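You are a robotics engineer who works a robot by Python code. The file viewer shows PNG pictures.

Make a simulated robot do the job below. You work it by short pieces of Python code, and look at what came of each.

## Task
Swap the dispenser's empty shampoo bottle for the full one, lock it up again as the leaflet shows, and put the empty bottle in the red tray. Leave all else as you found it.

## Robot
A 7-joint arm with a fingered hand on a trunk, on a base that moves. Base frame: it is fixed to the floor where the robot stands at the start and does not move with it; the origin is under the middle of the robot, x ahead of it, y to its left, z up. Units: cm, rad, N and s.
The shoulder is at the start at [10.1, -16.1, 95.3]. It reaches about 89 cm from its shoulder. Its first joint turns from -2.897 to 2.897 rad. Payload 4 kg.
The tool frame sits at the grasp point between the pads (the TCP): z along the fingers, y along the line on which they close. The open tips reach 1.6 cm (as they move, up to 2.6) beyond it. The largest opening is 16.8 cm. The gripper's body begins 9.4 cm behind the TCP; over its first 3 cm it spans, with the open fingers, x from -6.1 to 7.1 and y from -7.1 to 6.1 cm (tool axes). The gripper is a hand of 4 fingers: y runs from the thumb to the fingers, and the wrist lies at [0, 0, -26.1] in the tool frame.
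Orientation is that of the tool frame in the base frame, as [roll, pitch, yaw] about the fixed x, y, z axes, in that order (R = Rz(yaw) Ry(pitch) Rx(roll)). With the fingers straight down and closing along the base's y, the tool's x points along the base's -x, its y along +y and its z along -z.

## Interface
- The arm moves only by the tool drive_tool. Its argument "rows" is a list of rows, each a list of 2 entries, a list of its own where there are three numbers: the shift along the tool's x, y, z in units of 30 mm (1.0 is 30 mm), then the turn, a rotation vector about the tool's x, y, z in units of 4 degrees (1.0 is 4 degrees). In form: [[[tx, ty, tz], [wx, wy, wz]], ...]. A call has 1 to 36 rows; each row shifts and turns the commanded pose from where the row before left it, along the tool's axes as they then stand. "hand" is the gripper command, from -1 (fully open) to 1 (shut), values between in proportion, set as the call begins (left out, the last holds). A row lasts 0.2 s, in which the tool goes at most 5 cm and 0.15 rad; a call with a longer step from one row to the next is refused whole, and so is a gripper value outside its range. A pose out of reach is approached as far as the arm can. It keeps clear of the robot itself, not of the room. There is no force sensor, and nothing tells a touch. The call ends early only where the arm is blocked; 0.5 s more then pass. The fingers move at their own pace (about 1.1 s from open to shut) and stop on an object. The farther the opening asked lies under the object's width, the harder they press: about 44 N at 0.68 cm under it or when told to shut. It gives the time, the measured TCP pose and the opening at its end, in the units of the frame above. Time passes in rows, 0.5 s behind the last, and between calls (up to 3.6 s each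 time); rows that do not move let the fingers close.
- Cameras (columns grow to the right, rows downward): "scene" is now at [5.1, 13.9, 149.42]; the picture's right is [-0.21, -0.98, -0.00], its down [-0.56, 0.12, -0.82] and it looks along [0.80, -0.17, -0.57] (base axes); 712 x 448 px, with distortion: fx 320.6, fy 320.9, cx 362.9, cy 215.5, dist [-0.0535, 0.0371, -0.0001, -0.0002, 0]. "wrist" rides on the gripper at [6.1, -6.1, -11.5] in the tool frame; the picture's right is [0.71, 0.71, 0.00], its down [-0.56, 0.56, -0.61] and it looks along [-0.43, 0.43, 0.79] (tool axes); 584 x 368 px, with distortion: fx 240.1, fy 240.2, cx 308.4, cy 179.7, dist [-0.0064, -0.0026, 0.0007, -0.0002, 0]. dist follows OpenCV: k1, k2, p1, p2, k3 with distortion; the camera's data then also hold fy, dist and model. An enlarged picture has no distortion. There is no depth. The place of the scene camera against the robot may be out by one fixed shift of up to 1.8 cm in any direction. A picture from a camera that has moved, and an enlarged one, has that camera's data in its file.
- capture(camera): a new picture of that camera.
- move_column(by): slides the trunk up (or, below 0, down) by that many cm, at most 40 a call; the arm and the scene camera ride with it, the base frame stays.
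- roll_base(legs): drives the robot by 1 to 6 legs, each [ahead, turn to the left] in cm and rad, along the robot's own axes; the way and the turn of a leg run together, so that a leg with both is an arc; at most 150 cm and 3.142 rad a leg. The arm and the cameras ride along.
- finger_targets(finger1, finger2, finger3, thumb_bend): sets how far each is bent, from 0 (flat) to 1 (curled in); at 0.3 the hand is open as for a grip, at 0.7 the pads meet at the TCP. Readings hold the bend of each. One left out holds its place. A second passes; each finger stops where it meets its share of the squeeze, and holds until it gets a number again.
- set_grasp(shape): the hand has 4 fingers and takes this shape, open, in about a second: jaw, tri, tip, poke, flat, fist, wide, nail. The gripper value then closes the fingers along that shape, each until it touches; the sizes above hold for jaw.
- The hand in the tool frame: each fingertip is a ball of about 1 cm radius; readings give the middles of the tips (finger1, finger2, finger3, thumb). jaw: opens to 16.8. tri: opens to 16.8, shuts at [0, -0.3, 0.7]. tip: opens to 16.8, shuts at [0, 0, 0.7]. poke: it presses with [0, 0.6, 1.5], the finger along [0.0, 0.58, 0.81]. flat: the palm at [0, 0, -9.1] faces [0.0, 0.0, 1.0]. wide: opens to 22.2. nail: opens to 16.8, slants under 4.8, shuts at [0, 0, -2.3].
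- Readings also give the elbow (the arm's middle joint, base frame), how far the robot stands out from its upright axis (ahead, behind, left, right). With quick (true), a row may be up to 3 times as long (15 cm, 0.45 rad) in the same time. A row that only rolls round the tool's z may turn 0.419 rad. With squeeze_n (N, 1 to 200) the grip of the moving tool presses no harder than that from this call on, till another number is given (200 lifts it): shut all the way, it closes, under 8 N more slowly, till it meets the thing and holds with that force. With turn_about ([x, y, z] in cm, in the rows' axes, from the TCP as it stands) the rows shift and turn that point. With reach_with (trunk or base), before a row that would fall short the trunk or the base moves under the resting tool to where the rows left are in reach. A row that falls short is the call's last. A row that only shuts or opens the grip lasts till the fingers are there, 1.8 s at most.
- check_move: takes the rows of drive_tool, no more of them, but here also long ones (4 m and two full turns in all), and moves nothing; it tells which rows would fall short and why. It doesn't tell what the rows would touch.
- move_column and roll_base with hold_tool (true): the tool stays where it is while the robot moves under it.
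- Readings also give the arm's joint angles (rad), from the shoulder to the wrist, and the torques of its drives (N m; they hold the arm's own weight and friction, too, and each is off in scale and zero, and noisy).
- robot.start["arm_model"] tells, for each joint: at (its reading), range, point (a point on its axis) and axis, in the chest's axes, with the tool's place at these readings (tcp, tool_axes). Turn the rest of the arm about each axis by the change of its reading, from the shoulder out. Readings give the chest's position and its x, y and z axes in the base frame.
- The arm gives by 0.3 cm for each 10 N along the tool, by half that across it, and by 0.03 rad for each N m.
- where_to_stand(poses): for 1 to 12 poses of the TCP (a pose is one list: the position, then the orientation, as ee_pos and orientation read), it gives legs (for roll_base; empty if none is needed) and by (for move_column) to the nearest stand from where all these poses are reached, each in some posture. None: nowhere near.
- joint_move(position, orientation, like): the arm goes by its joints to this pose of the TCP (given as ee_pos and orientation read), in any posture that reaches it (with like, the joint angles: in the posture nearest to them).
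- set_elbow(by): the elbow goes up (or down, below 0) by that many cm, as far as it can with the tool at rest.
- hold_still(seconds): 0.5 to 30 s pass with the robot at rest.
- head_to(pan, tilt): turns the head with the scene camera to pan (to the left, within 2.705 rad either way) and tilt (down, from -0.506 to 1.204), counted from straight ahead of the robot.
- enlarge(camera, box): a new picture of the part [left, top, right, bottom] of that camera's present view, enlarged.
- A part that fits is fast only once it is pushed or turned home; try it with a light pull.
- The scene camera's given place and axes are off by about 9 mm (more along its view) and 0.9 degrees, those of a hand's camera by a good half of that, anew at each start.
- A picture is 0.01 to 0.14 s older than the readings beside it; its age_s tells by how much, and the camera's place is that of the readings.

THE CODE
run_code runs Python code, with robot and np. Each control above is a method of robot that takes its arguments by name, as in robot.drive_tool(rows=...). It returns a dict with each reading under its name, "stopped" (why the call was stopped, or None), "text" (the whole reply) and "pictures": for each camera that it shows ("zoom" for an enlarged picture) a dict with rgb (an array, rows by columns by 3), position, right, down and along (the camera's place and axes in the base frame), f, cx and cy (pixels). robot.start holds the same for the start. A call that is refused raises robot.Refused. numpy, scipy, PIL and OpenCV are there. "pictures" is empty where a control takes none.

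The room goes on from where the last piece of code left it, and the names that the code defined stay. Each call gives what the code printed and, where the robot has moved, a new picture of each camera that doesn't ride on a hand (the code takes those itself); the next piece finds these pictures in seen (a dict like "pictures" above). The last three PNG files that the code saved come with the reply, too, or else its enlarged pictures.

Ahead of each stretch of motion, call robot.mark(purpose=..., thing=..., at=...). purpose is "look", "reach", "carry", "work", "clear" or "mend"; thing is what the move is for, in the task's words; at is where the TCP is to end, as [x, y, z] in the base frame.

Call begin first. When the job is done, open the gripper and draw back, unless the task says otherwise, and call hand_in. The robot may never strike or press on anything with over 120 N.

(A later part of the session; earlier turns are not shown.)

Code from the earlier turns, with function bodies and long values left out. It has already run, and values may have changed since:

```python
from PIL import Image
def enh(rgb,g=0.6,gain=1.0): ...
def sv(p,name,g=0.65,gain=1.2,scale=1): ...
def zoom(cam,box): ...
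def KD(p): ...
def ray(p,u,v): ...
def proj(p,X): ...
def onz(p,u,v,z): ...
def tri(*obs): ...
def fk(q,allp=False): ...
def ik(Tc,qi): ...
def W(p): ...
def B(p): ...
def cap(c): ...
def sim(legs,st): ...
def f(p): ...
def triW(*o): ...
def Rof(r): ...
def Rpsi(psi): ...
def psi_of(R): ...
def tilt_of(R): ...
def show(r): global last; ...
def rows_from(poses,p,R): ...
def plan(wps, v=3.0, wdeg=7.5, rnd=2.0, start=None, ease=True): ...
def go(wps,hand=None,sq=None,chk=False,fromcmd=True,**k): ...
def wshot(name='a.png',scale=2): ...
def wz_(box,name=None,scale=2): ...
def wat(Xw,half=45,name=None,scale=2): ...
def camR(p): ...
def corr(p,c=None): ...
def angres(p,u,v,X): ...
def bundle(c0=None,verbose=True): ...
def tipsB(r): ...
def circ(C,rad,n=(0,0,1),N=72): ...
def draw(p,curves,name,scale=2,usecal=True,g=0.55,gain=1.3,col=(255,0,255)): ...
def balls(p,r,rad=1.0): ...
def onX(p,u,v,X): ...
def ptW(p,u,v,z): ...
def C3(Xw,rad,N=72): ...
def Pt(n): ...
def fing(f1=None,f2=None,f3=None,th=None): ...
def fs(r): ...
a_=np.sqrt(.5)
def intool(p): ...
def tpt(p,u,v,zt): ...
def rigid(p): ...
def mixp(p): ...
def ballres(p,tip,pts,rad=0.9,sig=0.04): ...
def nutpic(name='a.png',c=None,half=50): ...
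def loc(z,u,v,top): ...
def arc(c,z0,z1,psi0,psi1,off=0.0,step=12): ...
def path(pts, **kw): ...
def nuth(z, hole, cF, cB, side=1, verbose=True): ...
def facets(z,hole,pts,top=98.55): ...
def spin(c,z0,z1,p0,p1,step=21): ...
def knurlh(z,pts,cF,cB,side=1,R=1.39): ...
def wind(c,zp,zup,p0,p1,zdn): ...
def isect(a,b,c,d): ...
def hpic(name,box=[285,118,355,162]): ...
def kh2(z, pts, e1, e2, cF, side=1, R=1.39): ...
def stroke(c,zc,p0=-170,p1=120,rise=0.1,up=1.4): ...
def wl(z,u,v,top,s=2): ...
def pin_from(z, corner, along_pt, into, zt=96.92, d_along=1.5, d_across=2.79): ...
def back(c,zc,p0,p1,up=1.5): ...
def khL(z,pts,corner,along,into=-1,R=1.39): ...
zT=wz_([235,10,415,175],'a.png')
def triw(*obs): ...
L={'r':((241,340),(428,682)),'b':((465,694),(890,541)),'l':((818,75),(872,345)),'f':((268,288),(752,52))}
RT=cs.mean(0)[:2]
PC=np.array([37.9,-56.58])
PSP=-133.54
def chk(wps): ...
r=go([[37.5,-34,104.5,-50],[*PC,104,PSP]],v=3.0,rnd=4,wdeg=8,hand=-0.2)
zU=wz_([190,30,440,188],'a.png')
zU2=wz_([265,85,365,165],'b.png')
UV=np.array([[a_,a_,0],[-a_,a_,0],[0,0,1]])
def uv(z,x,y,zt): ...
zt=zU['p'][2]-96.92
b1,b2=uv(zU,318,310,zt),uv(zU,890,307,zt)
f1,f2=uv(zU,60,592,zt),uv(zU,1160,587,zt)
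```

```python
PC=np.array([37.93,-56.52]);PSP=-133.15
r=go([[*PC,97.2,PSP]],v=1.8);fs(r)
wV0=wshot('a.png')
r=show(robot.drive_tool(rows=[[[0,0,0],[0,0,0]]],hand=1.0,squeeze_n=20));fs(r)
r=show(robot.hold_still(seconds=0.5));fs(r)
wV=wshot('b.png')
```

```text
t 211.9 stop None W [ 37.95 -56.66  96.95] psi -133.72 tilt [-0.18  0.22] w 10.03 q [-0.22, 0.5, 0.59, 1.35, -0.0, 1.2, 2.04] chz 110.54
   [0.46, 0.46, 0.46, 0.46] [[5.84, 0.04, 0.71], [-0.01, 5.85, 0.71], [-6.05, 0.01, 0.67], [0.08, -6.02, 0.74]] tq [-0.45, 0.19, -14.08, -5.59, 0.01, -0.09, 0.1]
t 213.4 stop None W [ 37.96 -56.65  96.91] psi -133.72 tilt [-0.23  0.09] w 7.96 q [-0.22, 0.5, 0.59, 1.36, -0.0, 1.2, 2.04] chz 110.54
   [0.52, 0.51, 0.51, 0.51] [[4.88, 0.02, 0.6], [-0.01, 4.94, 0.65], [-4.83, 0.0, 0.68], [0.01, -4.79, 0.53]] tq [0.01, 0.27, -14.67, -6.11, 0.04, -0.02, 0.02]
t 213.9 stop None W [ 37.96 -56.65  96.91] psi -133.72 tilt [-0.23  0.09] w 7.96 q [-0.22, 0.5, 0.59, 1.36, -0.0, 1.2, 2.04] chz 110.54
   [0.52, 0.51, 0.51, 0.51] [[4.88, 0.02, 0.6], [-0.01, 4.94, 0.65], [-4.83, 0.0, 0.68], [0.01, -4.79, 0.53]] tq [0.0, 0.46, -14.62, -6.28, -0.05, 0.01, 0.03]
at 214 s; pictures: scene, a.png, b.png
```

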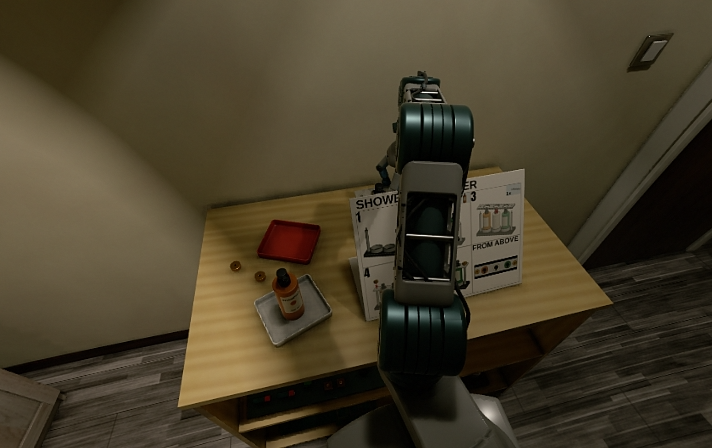

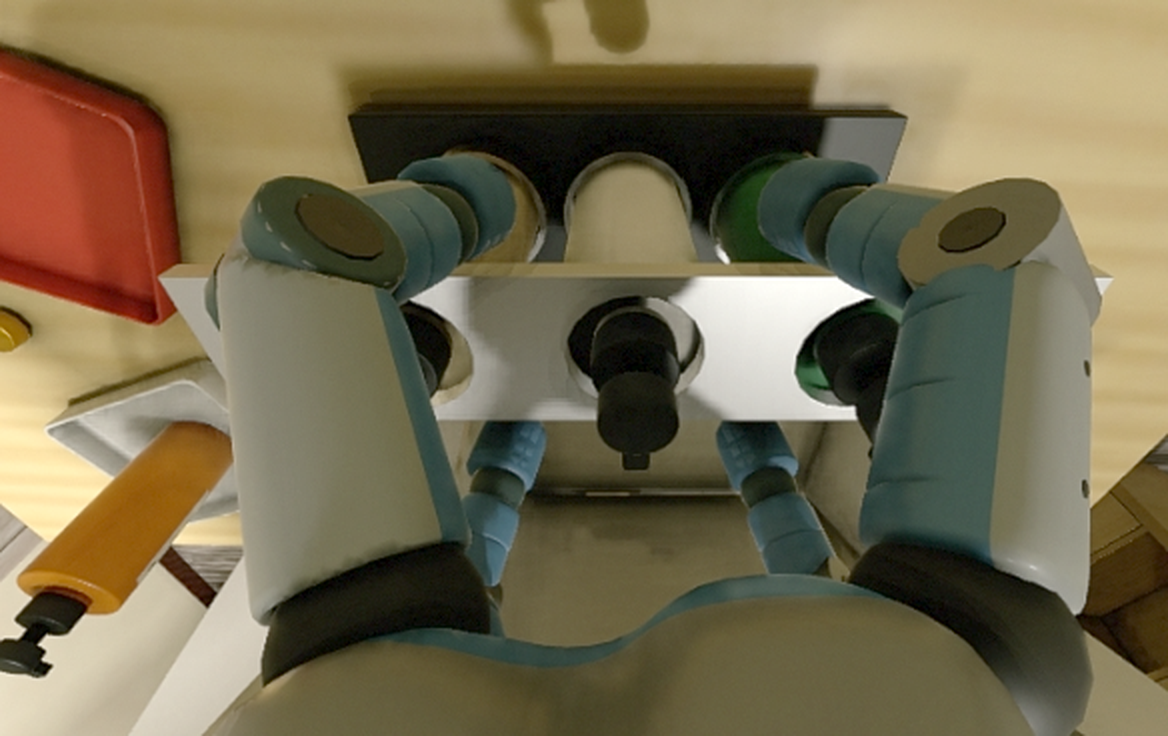

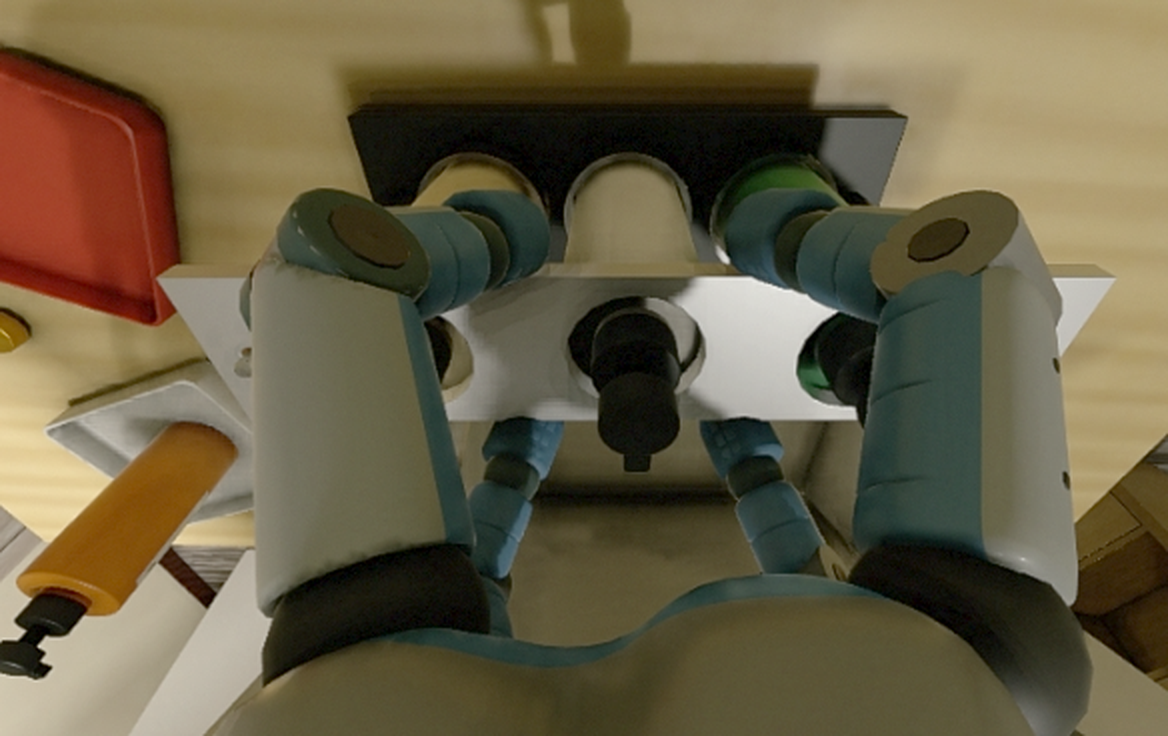

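```python
def crop(u,v,half=20):
    hw=half*584/368
    return wz_([u-hw,v-half,u+hw,v+half])
def sheet(zs,name,g=.5,gain=1.6):
    ims=[enh(z['rgb'][:368,:584],g,gain) for z in zs]
    while len(ims)%2: ims.append(np.zeros_like(ims[0]))
    Image.fromarray(np.vstack([np.hstack(ims[i:i+2]) for i in range(0,len(ims),2)])).save(name)
def refshots(name,base=((180,58),(447,58)),bar=((92,140),(546,140))):
    zs=[crop(*p) for p in (*base,*bar)];sheet(zs,name);return zs
REF0=refshots('a.png');zst=crop(120,180,20);sv(zst,'b.png',scale=1)
robot.mark(purpose='carry',thing='locking bar',at=B([*RT,85]).tolist())
r=path([[*PC,z,PSP] for z in (97.45,97.8,98.3,98.8,99.2)])
REF1=refshots('c.png',base=((185,54),(442,54)))
```

```text
t 215.2 stop None W [ 37.85 -56.67  99.02] psi -133.72 tilt [-0.14  0.18] w 7.96 q [-0.22, 0.49, 0.56, 1.32, -0.0, 1.26, 2.04] chz 110.54
   [0.52, 0.51, 0.51, 0.51] [[4.88, 0.02, 0.6], [-0.01, 4.94, 0.65], [-4.83, 0.0, 0.68], [0.01, -4.79, 0.53]] tq [0.62, 0.03, -14.27, -6.58, -0.06, 0.06, 0.09]
at 215 s; pictures: scene, a.png, b.png, c.png
```

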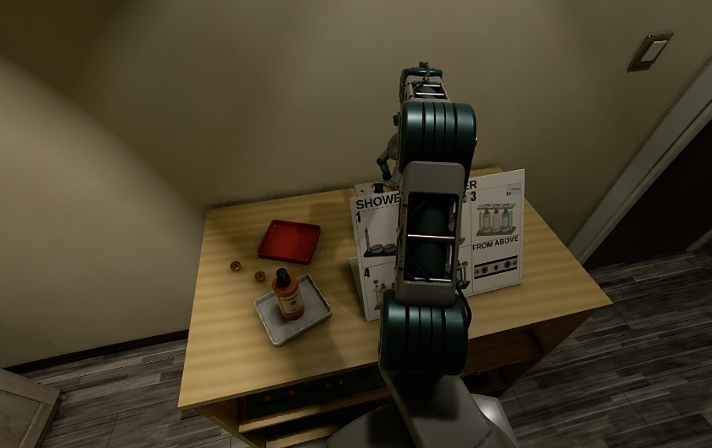

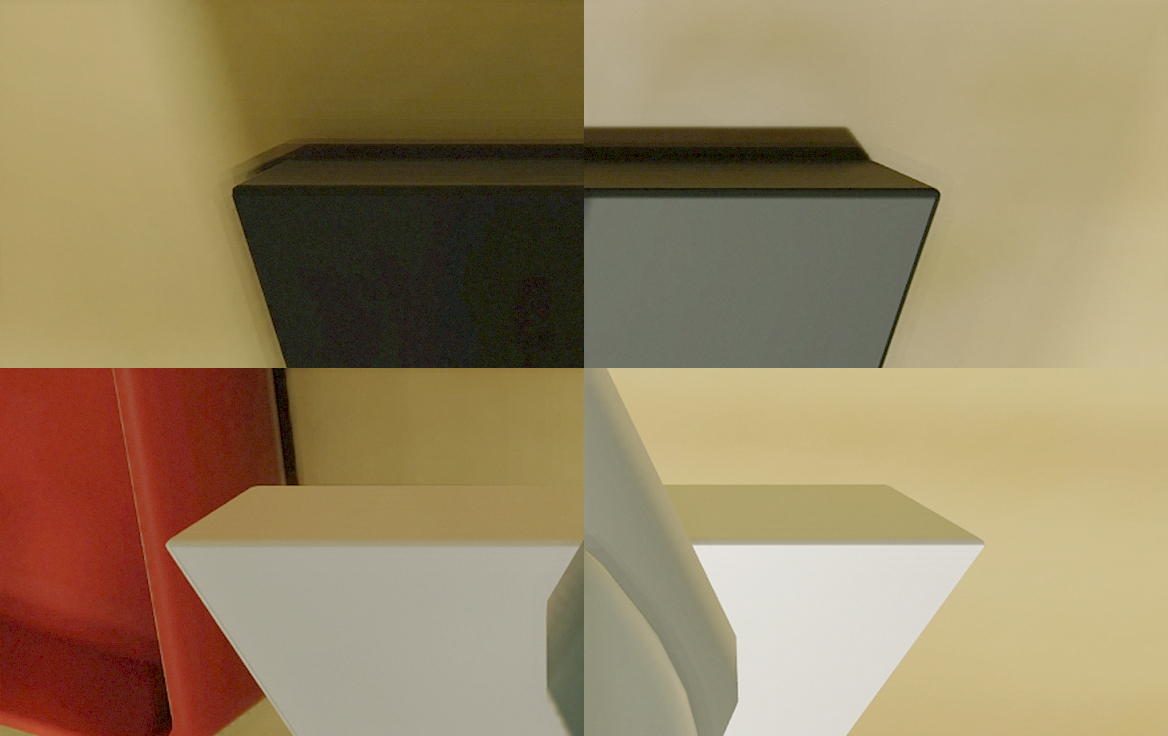

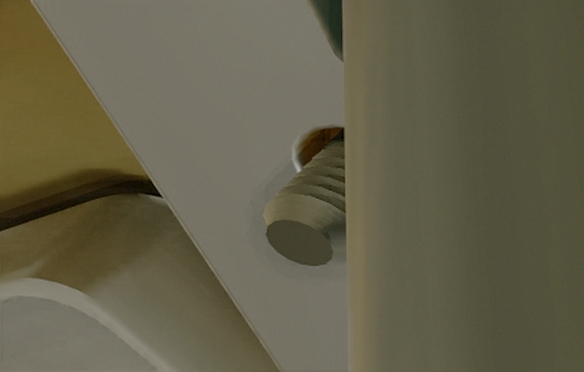

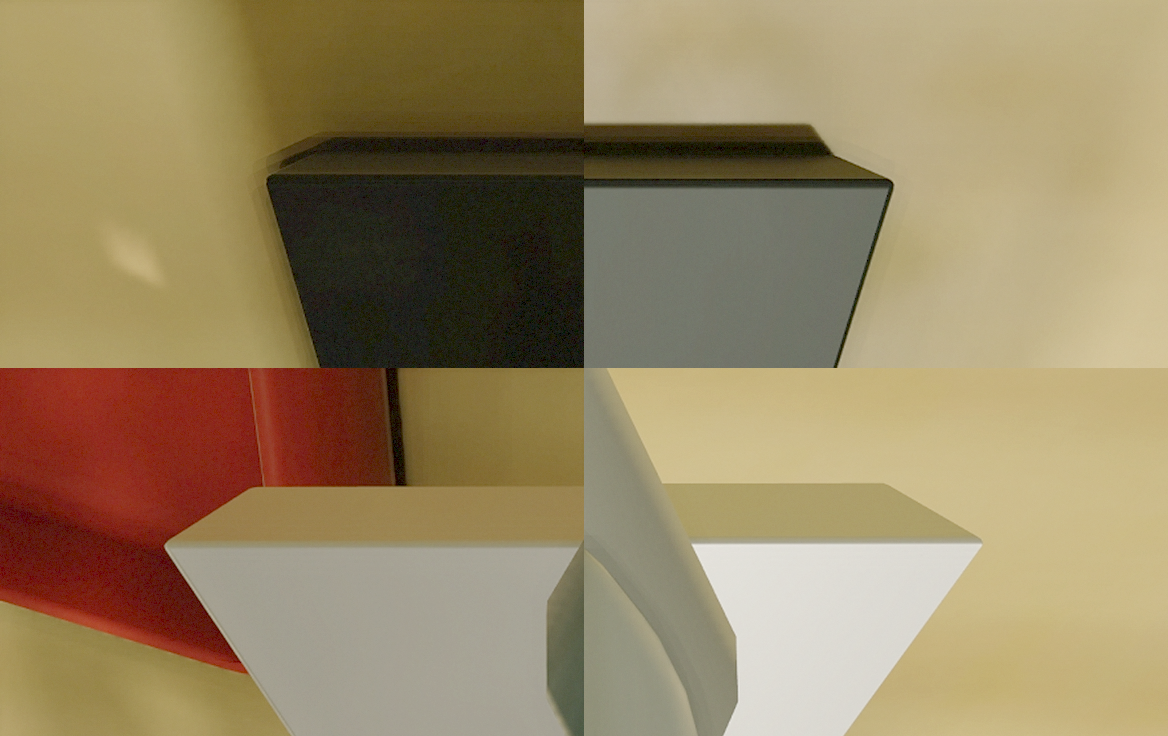

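```python
RT=np.array([38.4,-23.9]);psT=PSP+68.0-91.6
r=go([[*PC,103.6,PSP],[38.2,-36,103.8,PSP],[*RT-[0,1],101,PSP-14],[*RT,93,psT],[*RT,86.3,psT]],v=3.0,rnd=2.0,wdeg=5);fs(r)
wW=wshot('a.png');sW=zoom('scene',[215,170,365,290]);sv(sW,'b.png',scale=2)
```

```text
t 219.5 stop None W [ 38.64 -23.88  86.23] psi -156.81 tilt [ 0.26 -0.08] w 7.93 q [-0.67, 0.39, 0.88, 1.25, 0.0, 1.01, 3.0] chz 110.56
   [0.52, 0.51, 0.51, 0.51] [[4.88, 0.02, 0.6], [-0.01, 4.94, 0.65], [-4.95, 0.07, 0.66], [0.01, -4.79, 0.53]] tq [-0.14, -0.18, -16.28, -5.96, -0.04, 0.03, 0.07]
at 220 s; pictures: scene, a.png, b.png
```

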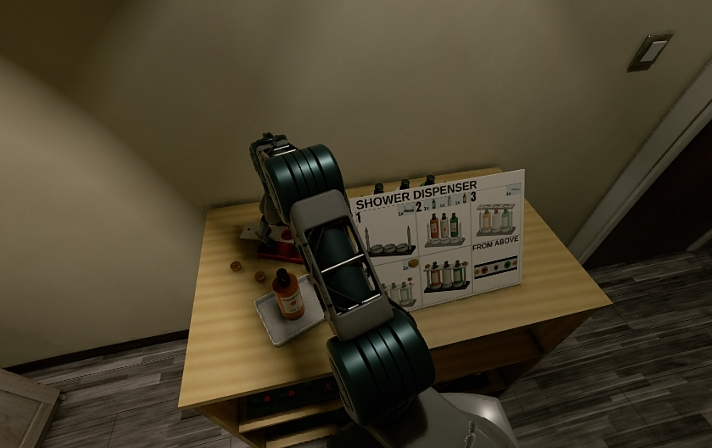

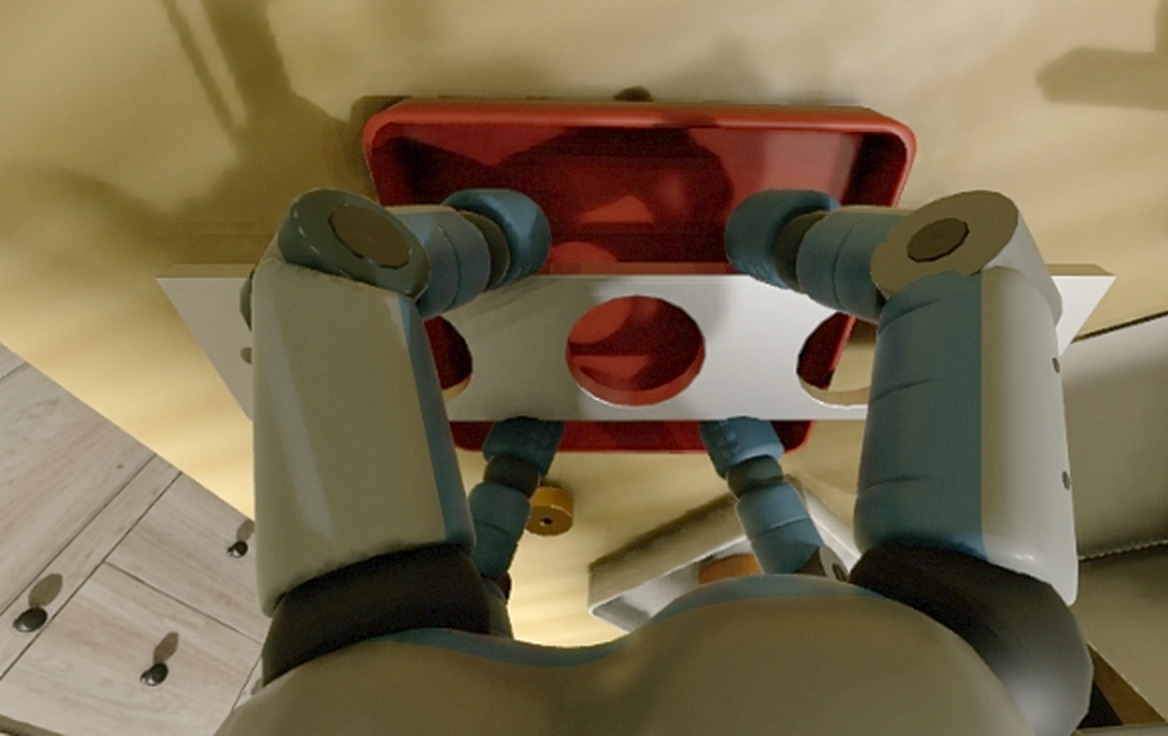

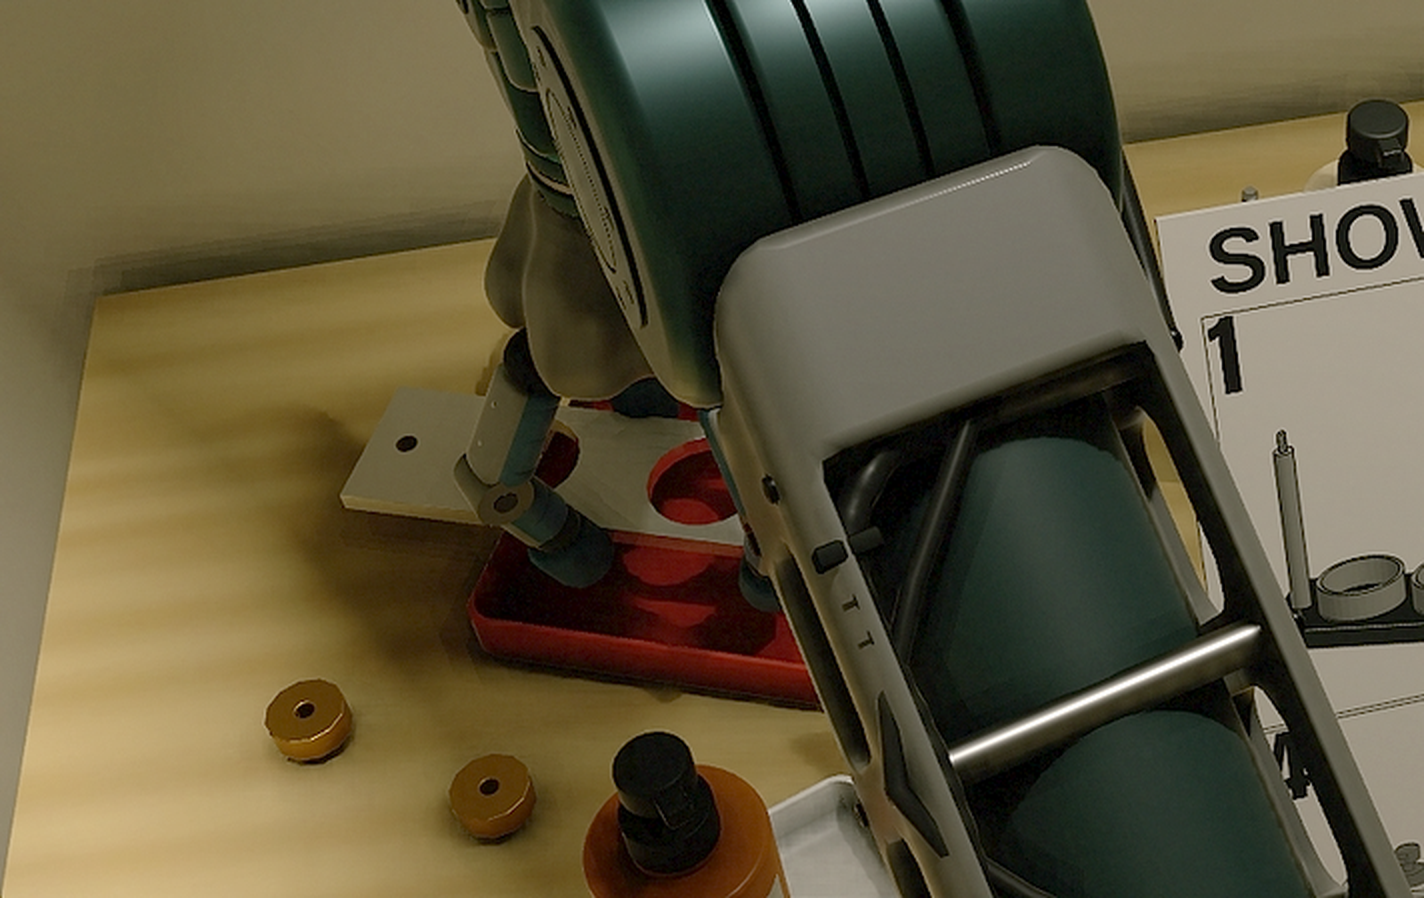

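```python
for zr in (83.8,84.1,84.4):
    zt=wW['p'][2]-zr
    print(zr,uv(wW,364,145,zt),uv(wW,916,150,zt),uv(wW,640,113,zt),uv(wW,640,453,zt),'| zT',np.mean([wl(zT,*isect(*L[a],*L[b]),zr) for a,b in ('fr','fl','bl','br')],0))
RT=np.array([38.3,-23.85])
r=path([[*RT,85.7,psT],[*RT,85.2,psT],[*RT,84.95,psT]])
```

```text
83.8 [-7.67 -5.57  2.43] [ 7.92 -5.49  2.43] [ 0.07 -6.4   2.43] [0.52 7.33 2.43] | zT [ 38.55 -23.93  83.8 ]
84.1 [-7.52 -5.64  2.13] [ 7.75 -5.57  2.13] [ 0.06 -6.45  2.13] [0.5  6.98 2.13] | zT [ 38.46 -23.86  84.1 ]
84.4 [-7.37 -5.71  1.83] [ 7.57 -5.64  1.83] [ 0.05 -6.51  1.83] [0.48 6.64 1.83] | zT [ 38.36 -23.8   84.4 ]
t 220.7 stop None W [ 38.46 -23.98  85.26] psi -156.81 tilt [0.21 0.03] w 7.95 q [-0.67, 0.39, 0.9, 1.25, 0.0, 0.98, 3.0] chz 110.57
   [0.52, 0.51, 0.51, 0.51] [[4.88, 0.02, 0.6], [-0.01, 4.94, 0.65], [-4.95, 0.07, 0.66], [0.01, -4.79, 0.53]] tq [-0.44, -0.07, -12.84, -4.39, -0.19, 0.11, 0.04]
at 221 s; pictures: scene
```

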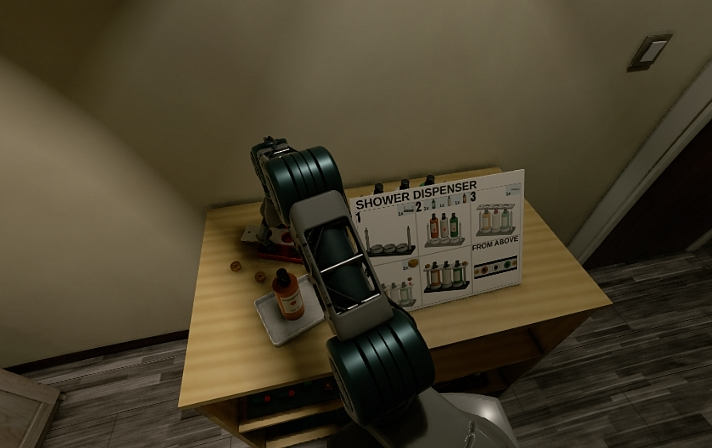

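```python
robot.mark(purpose='clear',thing='locking bar',at=B([*RT,90]).tolist())
BARPOSE=[*RT,85.27,psT]
r=path([[*RT,85.25,psT]]*3+[[*RT,85.8,psT],[*RT,87.2,psT],[*RT,89.5,psT]],hand=-0.16,squeeze_n=44)
wX=wshot('a.png')
BE=np.array([37.72,-49.42])
robot.mark(purpose='reach',thing='empty shampoo bottle',at=B([*BE,94.7]).tolist())
r=go([[38.3,-27,102,PSP-15],[38,-38,104,PSP-3],[*BE,103.3,PSP]],v=3.5,rnd=4,hand=0.12);fs(r)
wY=wshot('b.png');zY=wz_([245,40,390,180],'c.png')
```

```text
t 222.4 stop None W [ 38.41 -23.84  89.36] psi -156.81 tilt [ 0.26 -0.08] w 9.81 q [-0.67, 0.38, 0.82, 1.25, 0.0, 1.07, 3.0] chz 110.55
   [0.47, 0.47, 0.47, 0.46] [[5.85, 0.0, 0.65], [0.07, 5.88, 0.54], [-5.9, 0.02, 0.68], [-0.03, -5.83, 0.5]] tq [0.59, -0.37, -15.46, -5.87, 0.01, 0.08, 0.05]
t 225.2 stop None W [ 37.64 -49.48 103.29] psi -133.32 tilt [ 0.06 -0.01] w 7.4 q [-0.3, 0.46, 0.48, 1.31, -0.0, 1.35, 2.16] chz 110.55
   [0.53, 0.53, 0.53, 0.52] [[4.62, 0.0, 0.74], [0.0, 4.59, 0.63], [-4.64, -0.02, 0.64], [-0.04, -4.6, 0.62]] tq [-0.05, 0.15, -12.77, -5.66, 0.04, -0.08, -0.02]
at 225 s; pictures: scene, a.png, b.png, c.png
```

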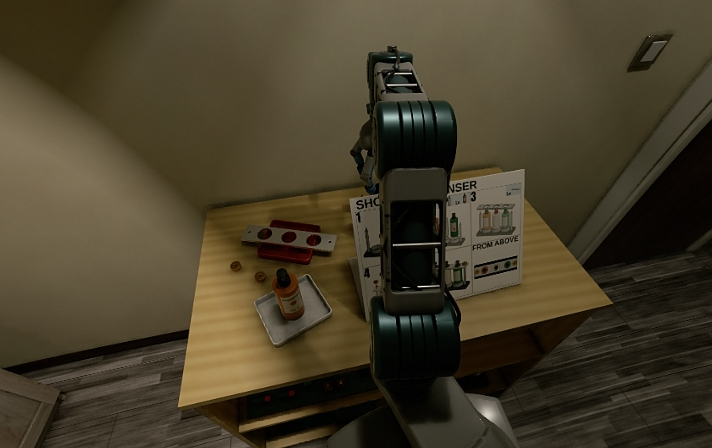

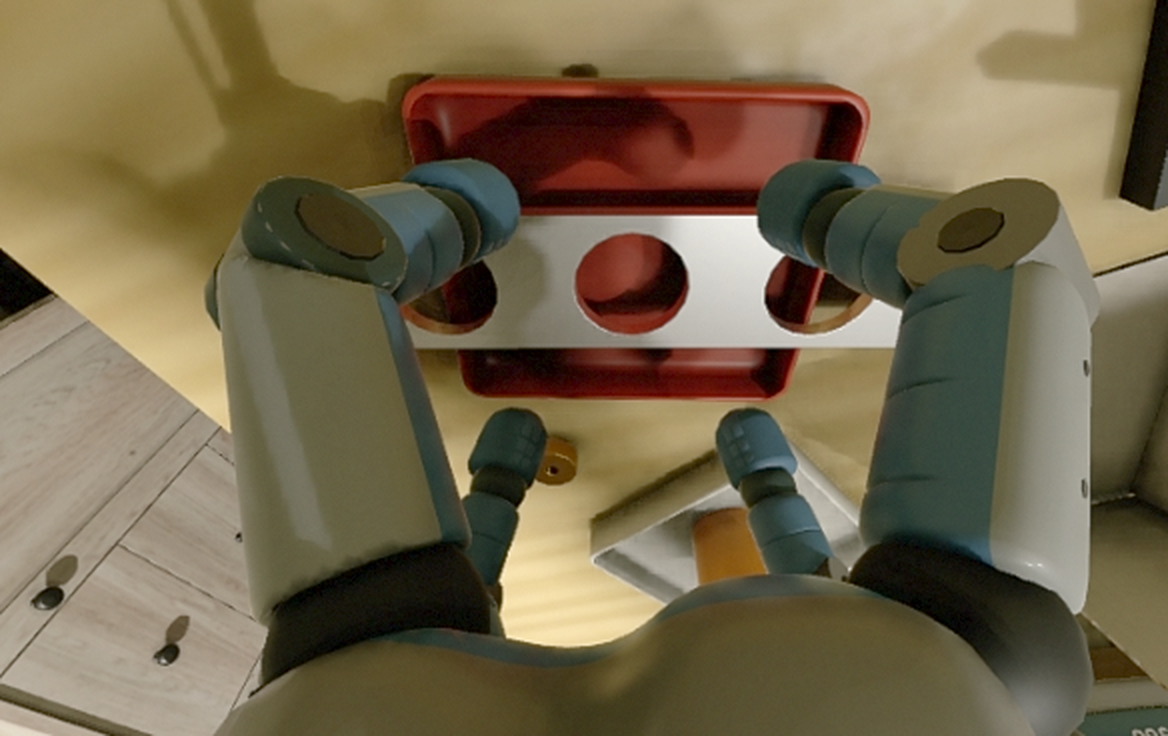

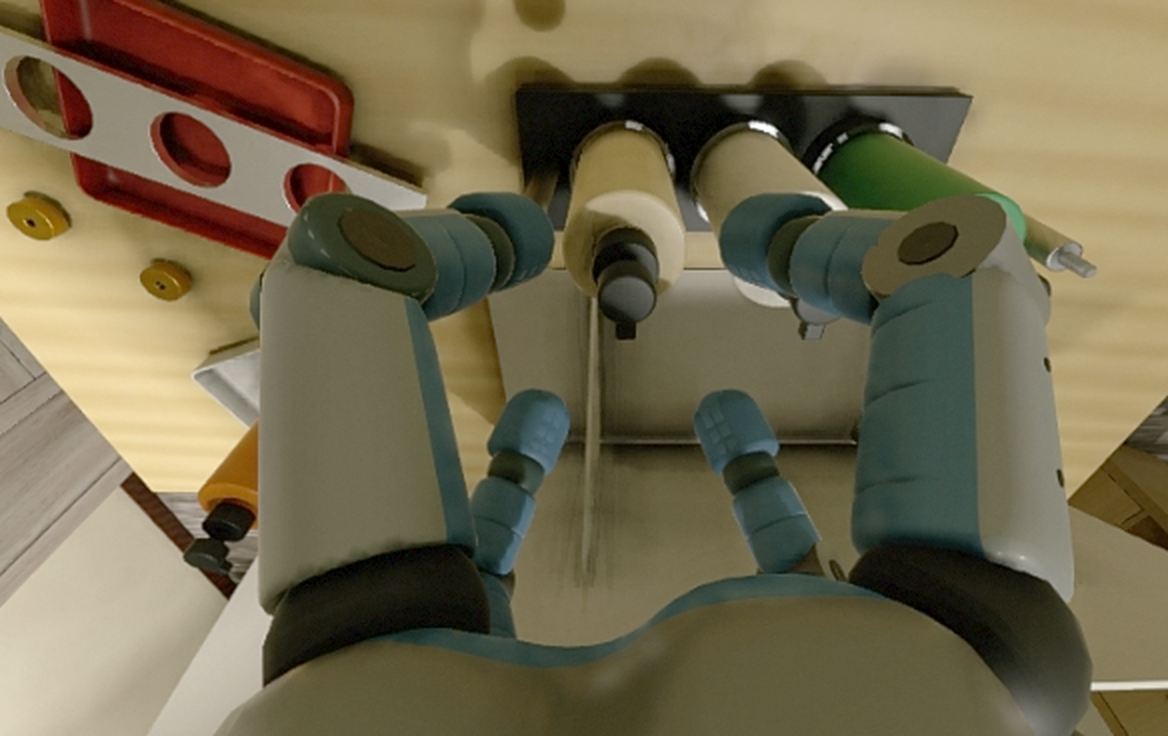

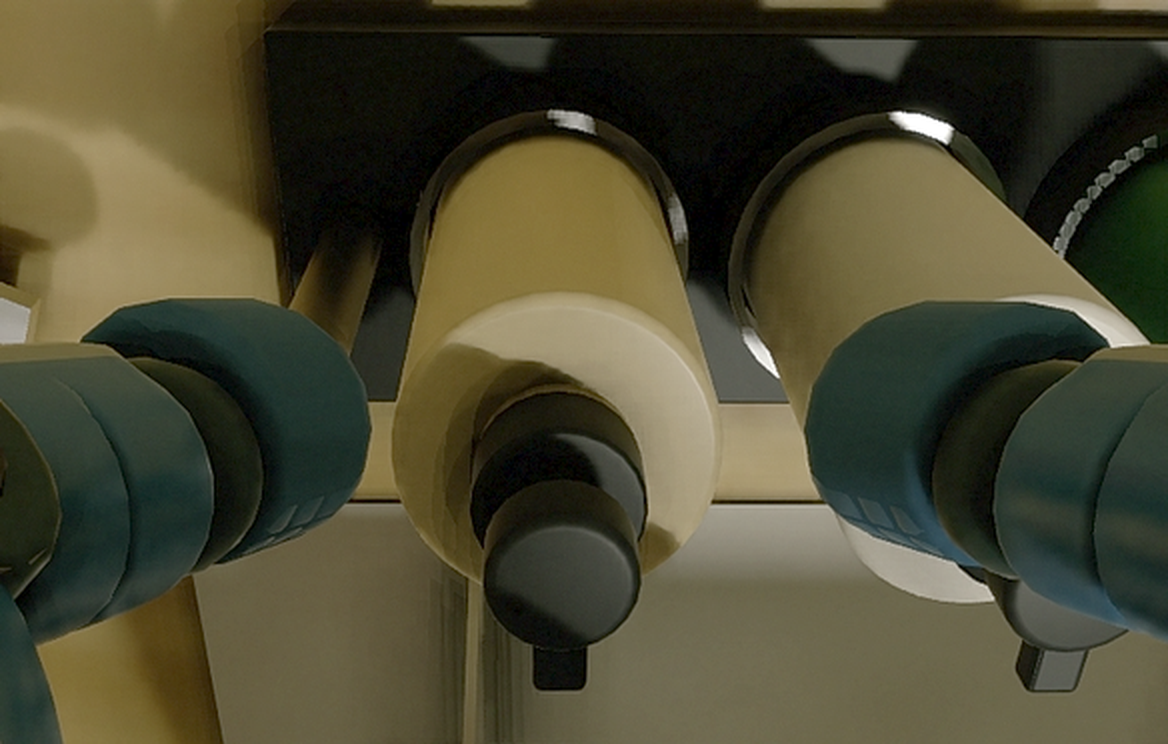

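```python
print('pump',uv(zY,563,587,zY['p'][2]-99.85),wl(zY,563,587,99.85))
for zs in (94.5,95,95.4,95.8):
    zt=zY['p'][2]-zs;a,b,c3=uv(zY,391,435,zt),uv(zY,721,435,zt),uv(zY,556,292,zt)
    R_=(b[0]-a[0])/2;print(zs,'R %.2f u %.2f v %.2f'%(R_,(a[0]+b[0])/2,c3[1]+R_))
for zs in (85,85.5,86):
    zt=zY['p'][2]-zs;a,b,c3=uv(zY,411,255,zt),uv(zY,690,255,zt),uv(zY,550,111,zt)
    R_=(b[0]-a[0])/2;print('cup',zs,'R %.2f u %.2f v %.2f'%(R_,(a[0]+b[0])/2,c3[1]+R_))
```

```text
pump [-0.15  0.09  3.44] [ 37.56 -49.34  99.85]
94.5 R 2.86 u -0.18 v 0.63
95 R 2.79 u -0.19 v 0.40
95.4 R 2.74 u -0.20 v 0.21
95.8 R 2.68 u -0.20 v 0.02
cup 85 R 3.23 u -0.19 v 0.26
cup 85.5 R 3.18 u -0.20 v 0.10
cup 86 R 3.12 u -0.21 v -0.05
at 225 s; pictures: none, as the robot has not moved
```

```python
BE=np.array([37.64,-49.24])
r=go([[*BE,101.5,PSP],[*BE,95.1,PSP]],v=2.0,rnd=1);fs(r)
wZ0=wshot('a.png')
r=show(robot.drive_tool(rows=[[[0,0,0],[0,0,0]]],hand=1.0,squeeze_n=15));fs(r)
BOX=[250,45,385,165]
zZ=wz_(BOX,'b.png')
```

```text
t 227.0 stop None W [ 37.75 -49.39  95.06] psi -133.43 tilt [ 0.02 -0.06] w 7.4 q [-0.37, 0.53, 0.57, 1.45, 0.0, 1.12, 2.14] chz 110.35
   [0.53, 0.53, 0.53, 0.52] [[4.62, 0.0, 0.74], [0.0, 4.59, 0.63], [-4.64, -0.02, 0.64], [-0.04, -4.6, 0.62]] tq [-0.16, 0.14, -13.77, -5.45, 0.09, -0.07, 0.02]
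t 228.8 stop None W [ 37.74 -49.37  95.05] psi -133.43 tilt [ 0.06 -0.01] w 5.16 q [-0.37, 0.53, 0.57, 1.45, 0.0, 1.12, 2.14] chz 110.35
   [0.59, 0.59, 0.59, 0.58] [[3.28, -0.08, 0.54], [0.04, 3.27, 0.61], [-3.27, 0.01, 0.56], [-0.01, -3.27, 0.55]] tq [-0.08, 0.17, -13.5, -5.57, -0.06, -0.1, 0.07]
at 229 s; pictures: scene, a.png, b.png
```

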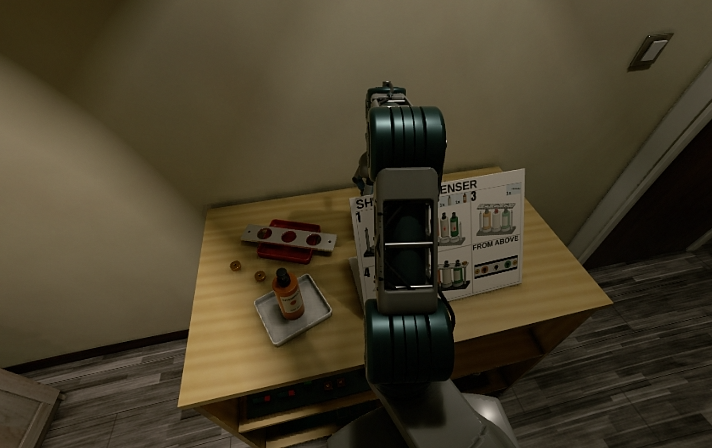

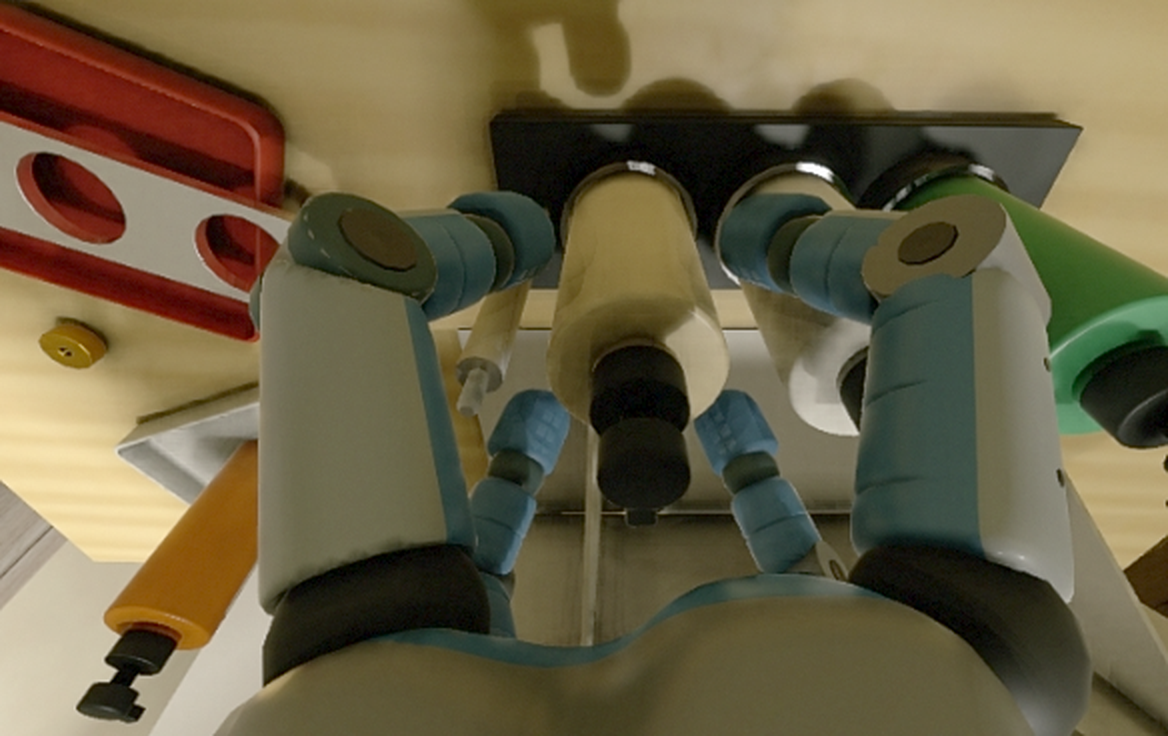

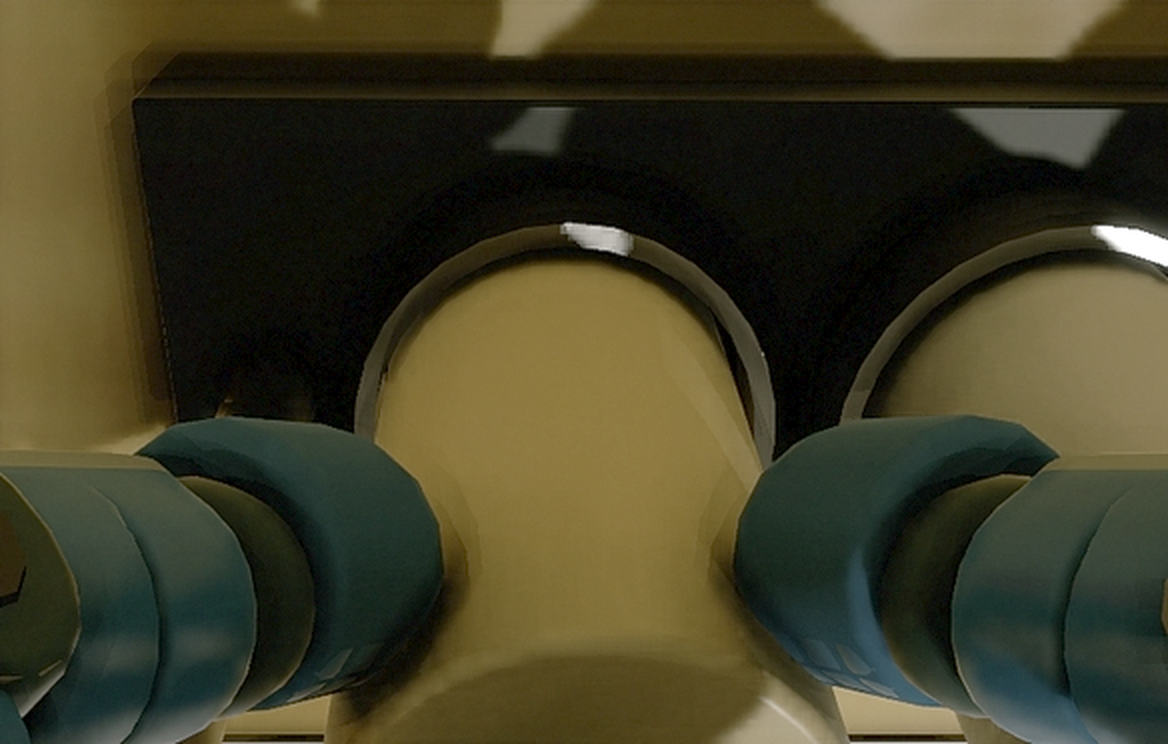

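```python
PE=np.array([13.5,-7.0])
robot.mark(purpose='carry',thing='empty shampoo bottle',at=B([*PE,93.6]).tolist())
r=path([[*BE,z,PSP] for z in (95.4,96.1,97.0,97.7,98.0)])
zZ1=wz_(BOX,'a.png')
wp=[[*BE,99.8,PSP],[43,-49,99.8,PSP],[43,-38,99.8,PSP+5],[30,-17,99.8,-105],[*PE,99,-90],[*PE,94.3,-90]]
go(wp,chk=True,v=3.0,rnd=2.5)
r=go(wp,v=3.0,rnd=2.5);fs(r)
wshot('b.png')
```

```text
t 230.2 stop None W [ 37.75 -49.32  97.87] psi -133.43 tilt [ 0.02 -0.06] w 5.16 q [-0.36, 0.52, 0.54, 1.41, 0.0, 1.2, 2.15] chz 110.35
   [0.59, 0.59, 0.59, 0.58] [[3.28, -0.08, 0.54], [0.04, 3.27, 0.61], [-3.27, 0.01, 0.56], [-0.01, -3.27, 0.55]] tq [0.78, 0.2, -13.64, -6.26, -0.03, 0.06, 0.0]
24 every row is in reach
fingertips at the last pose, as now bent (base frame): [[79.7, 12.6, 93.7], [75.6, 10.4, 93.7], [73.3, 14.4, 93.7], [77.4, 16.7, 93.8]]
t 235.5 stop None W [13.8  -7.02 94.25] psi -90.34 tilt [-0.29 -0.09] w 5.18 q [-0.95, 0.13, 0.32, 1.88, -0.0, 0.95, 2.38] chz 110.35
   [0.59, 0.59, 0.59, 0.58] [[3.28, -0.08, 0.54], [0.04, 3.27, 0.61], [-3.27, 0.01, 0.56], [-0.06, -3.34, 0.5]] tq [0.7, 0.47, -10.62, -5.34, -0.08, -0.06, -0.02]
at 236 s; pictures: scene, a.png, b.png
```

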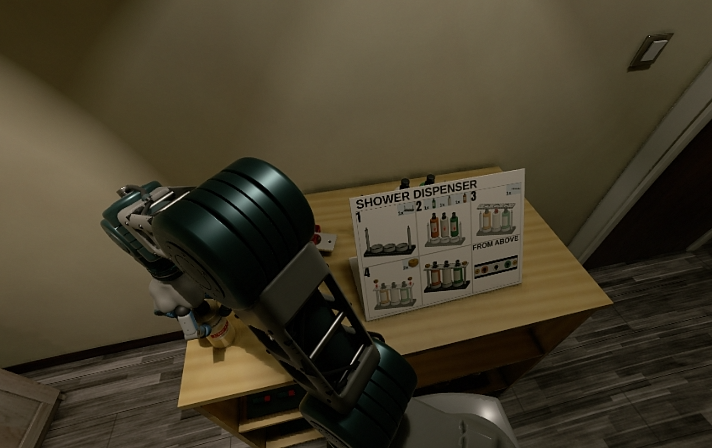

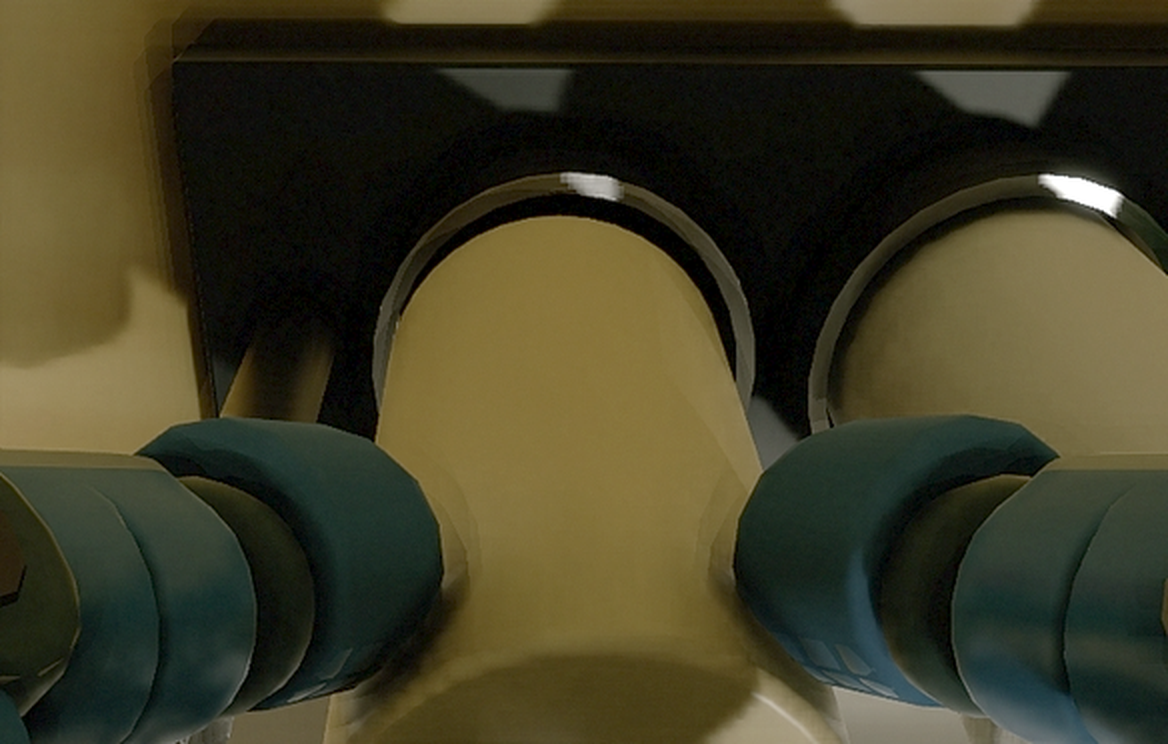

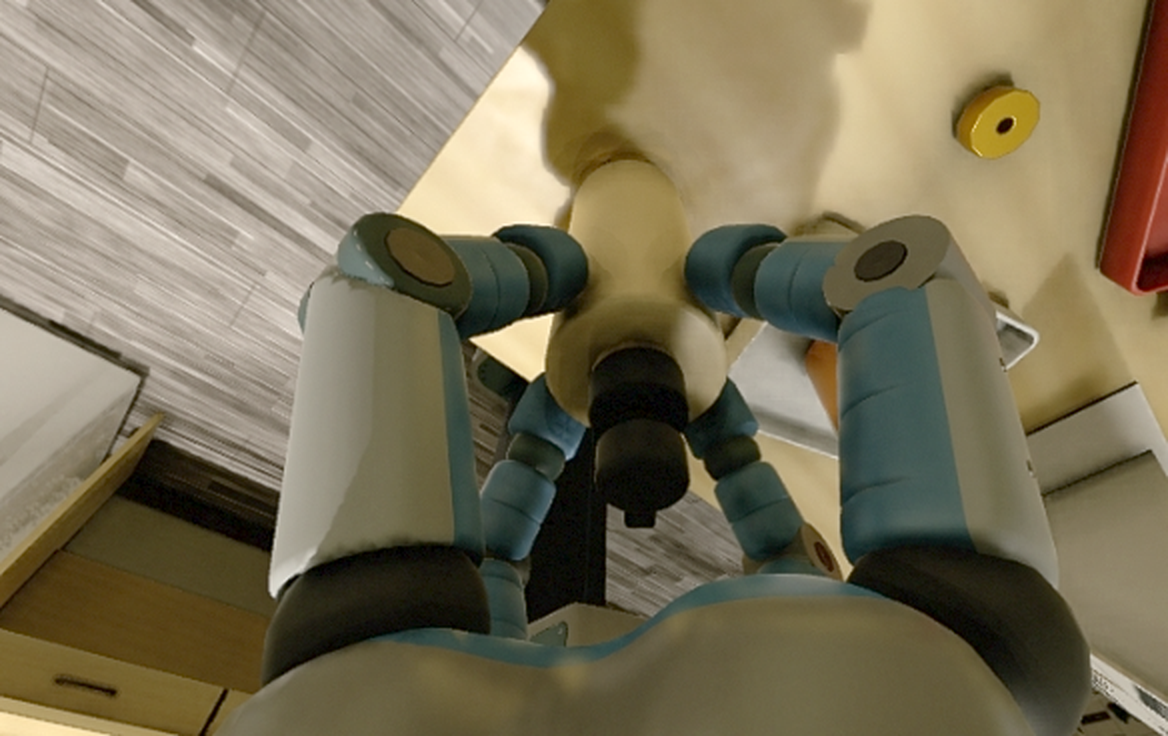

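```python
for zt in (11,11.5,12): print(zt,uv(zZ1,562,215,zt))
r=path([[*PE,93.9,-90],[*PE,93.6,-90]])
if r['joint torques'][2]<-9.8: r=path([[*PE,93.35,-90]])
```

```text
11 [-0.04 -2.88 11.  ]
11.5 [-0.03 -2.74 11.5 ]
12 [-0.02 -2.61 12.  ]
t 236.4 stop None W [13.71 -6.96 93.54] psi -90.29 tilt [-0.34 -0.03] w 5.18 q [-0.95, 0.13, 0.33, 1.89, -0.0, 0.93, 2.38] chz 110.35
   [0.59, 0.59, 0.59, 0.58] [[3.28, -0.08, 0.54], [0.04, 3.27, 0.61], [-3.27, 0.01, 0.56], [-0.06, -3.34, 0.5]] tq [0.65, 0.41, -11.09, -5.08, -0.03, -0.14, -0.02]
t 236.8 stop None W [13.84 -6.91 93.41] psi -90.29 tilt [-0.34 -0.03] w 5.17 q [-0.95, 0.13, 0.33, 1.89, -0.0, 0.92, 2.38] chz 110.35
   [0.59, 0.59, 0.59, 0.58] [[3.28, -0.08, 0.54], [0.04, 3.27, 0.61], [-3.27, 0.01, 0.56], [-0.06, -3.34, 0.5]] tq [0.05, 0.5, -9.8, -4.89, 0.02, -0.22, -0.01]
at 237 s; pictures: scene
```

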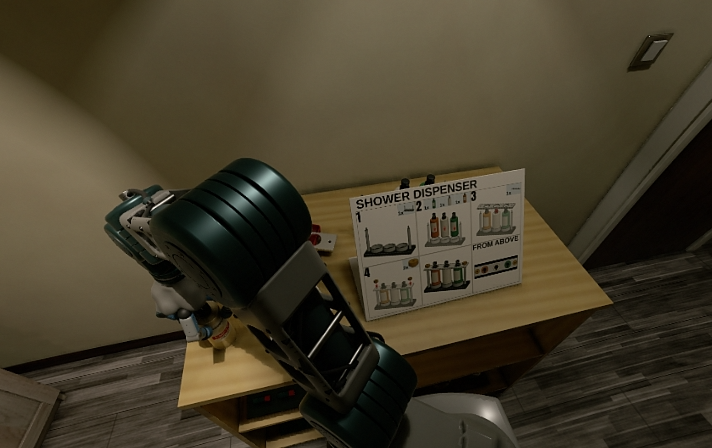

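```python
robot.mark(purpose='clear',thing='empty shampoo bottle',at=B([*PE,101]).tolist())
r=path([[*PE,93.4,-90]]*3+[[*PE,94.2,-90],[*PE,96,-90]],hand=0.1,squeeze_n=44)
BF=np.array([17.6,-24.1])
robot.mark(purpose='reach',thing='full shampoo bottle',at=B([*BF,93.8]).tolist())
r=go([[*PE,102.5,-90],[*BF,102.5,-118]],v=3.0,rnd=2);fs(r)
wF=wshot('a.png');zF_=wz_([245,40,390,190],'b.png')
```

```text
t 239.2 stop None W [13.85 -7.   96.08] psi -90.29 tilt [-0.23 -0.03] w 7.54 q [-0.94, 0.12, 0.28, 1.86, -0.0, 1.0, 2.38] chz 110.35
   [0.52, 0.52, 0.52, 0.52] [[4.86, -0.02, 0.7], [-0.04, 4.62, 0.62], [-4.75, 0.07, 0.56], [0.1, -4.66, 0.68]] tq [0.28, -0.08, -10.29, -5.6, -0.02, 0.06, 0.02]
t 241.6 stop None W [ 17.81 -24.17 102.45] psi -118.13 tilt [0.1  0.31] w 7.54 q [-0.78, 0.39, -0.06, 2.05, -0.01, 1.15, 2.44] chz 110.59
   [0.52, 0.52, 0.52, 0.52] [[4.86, -0.02, 0.7], [-0.04, 4.62, 0.62], [-4.75, 0.07, 0.56], [0.1, -4.66, 0.68]] tq [-0.21, -0.06, -6.72, -5.79, 0.06, 0.13, -0.01]
at 242 s; pictures: scene, a.png, b.png
```

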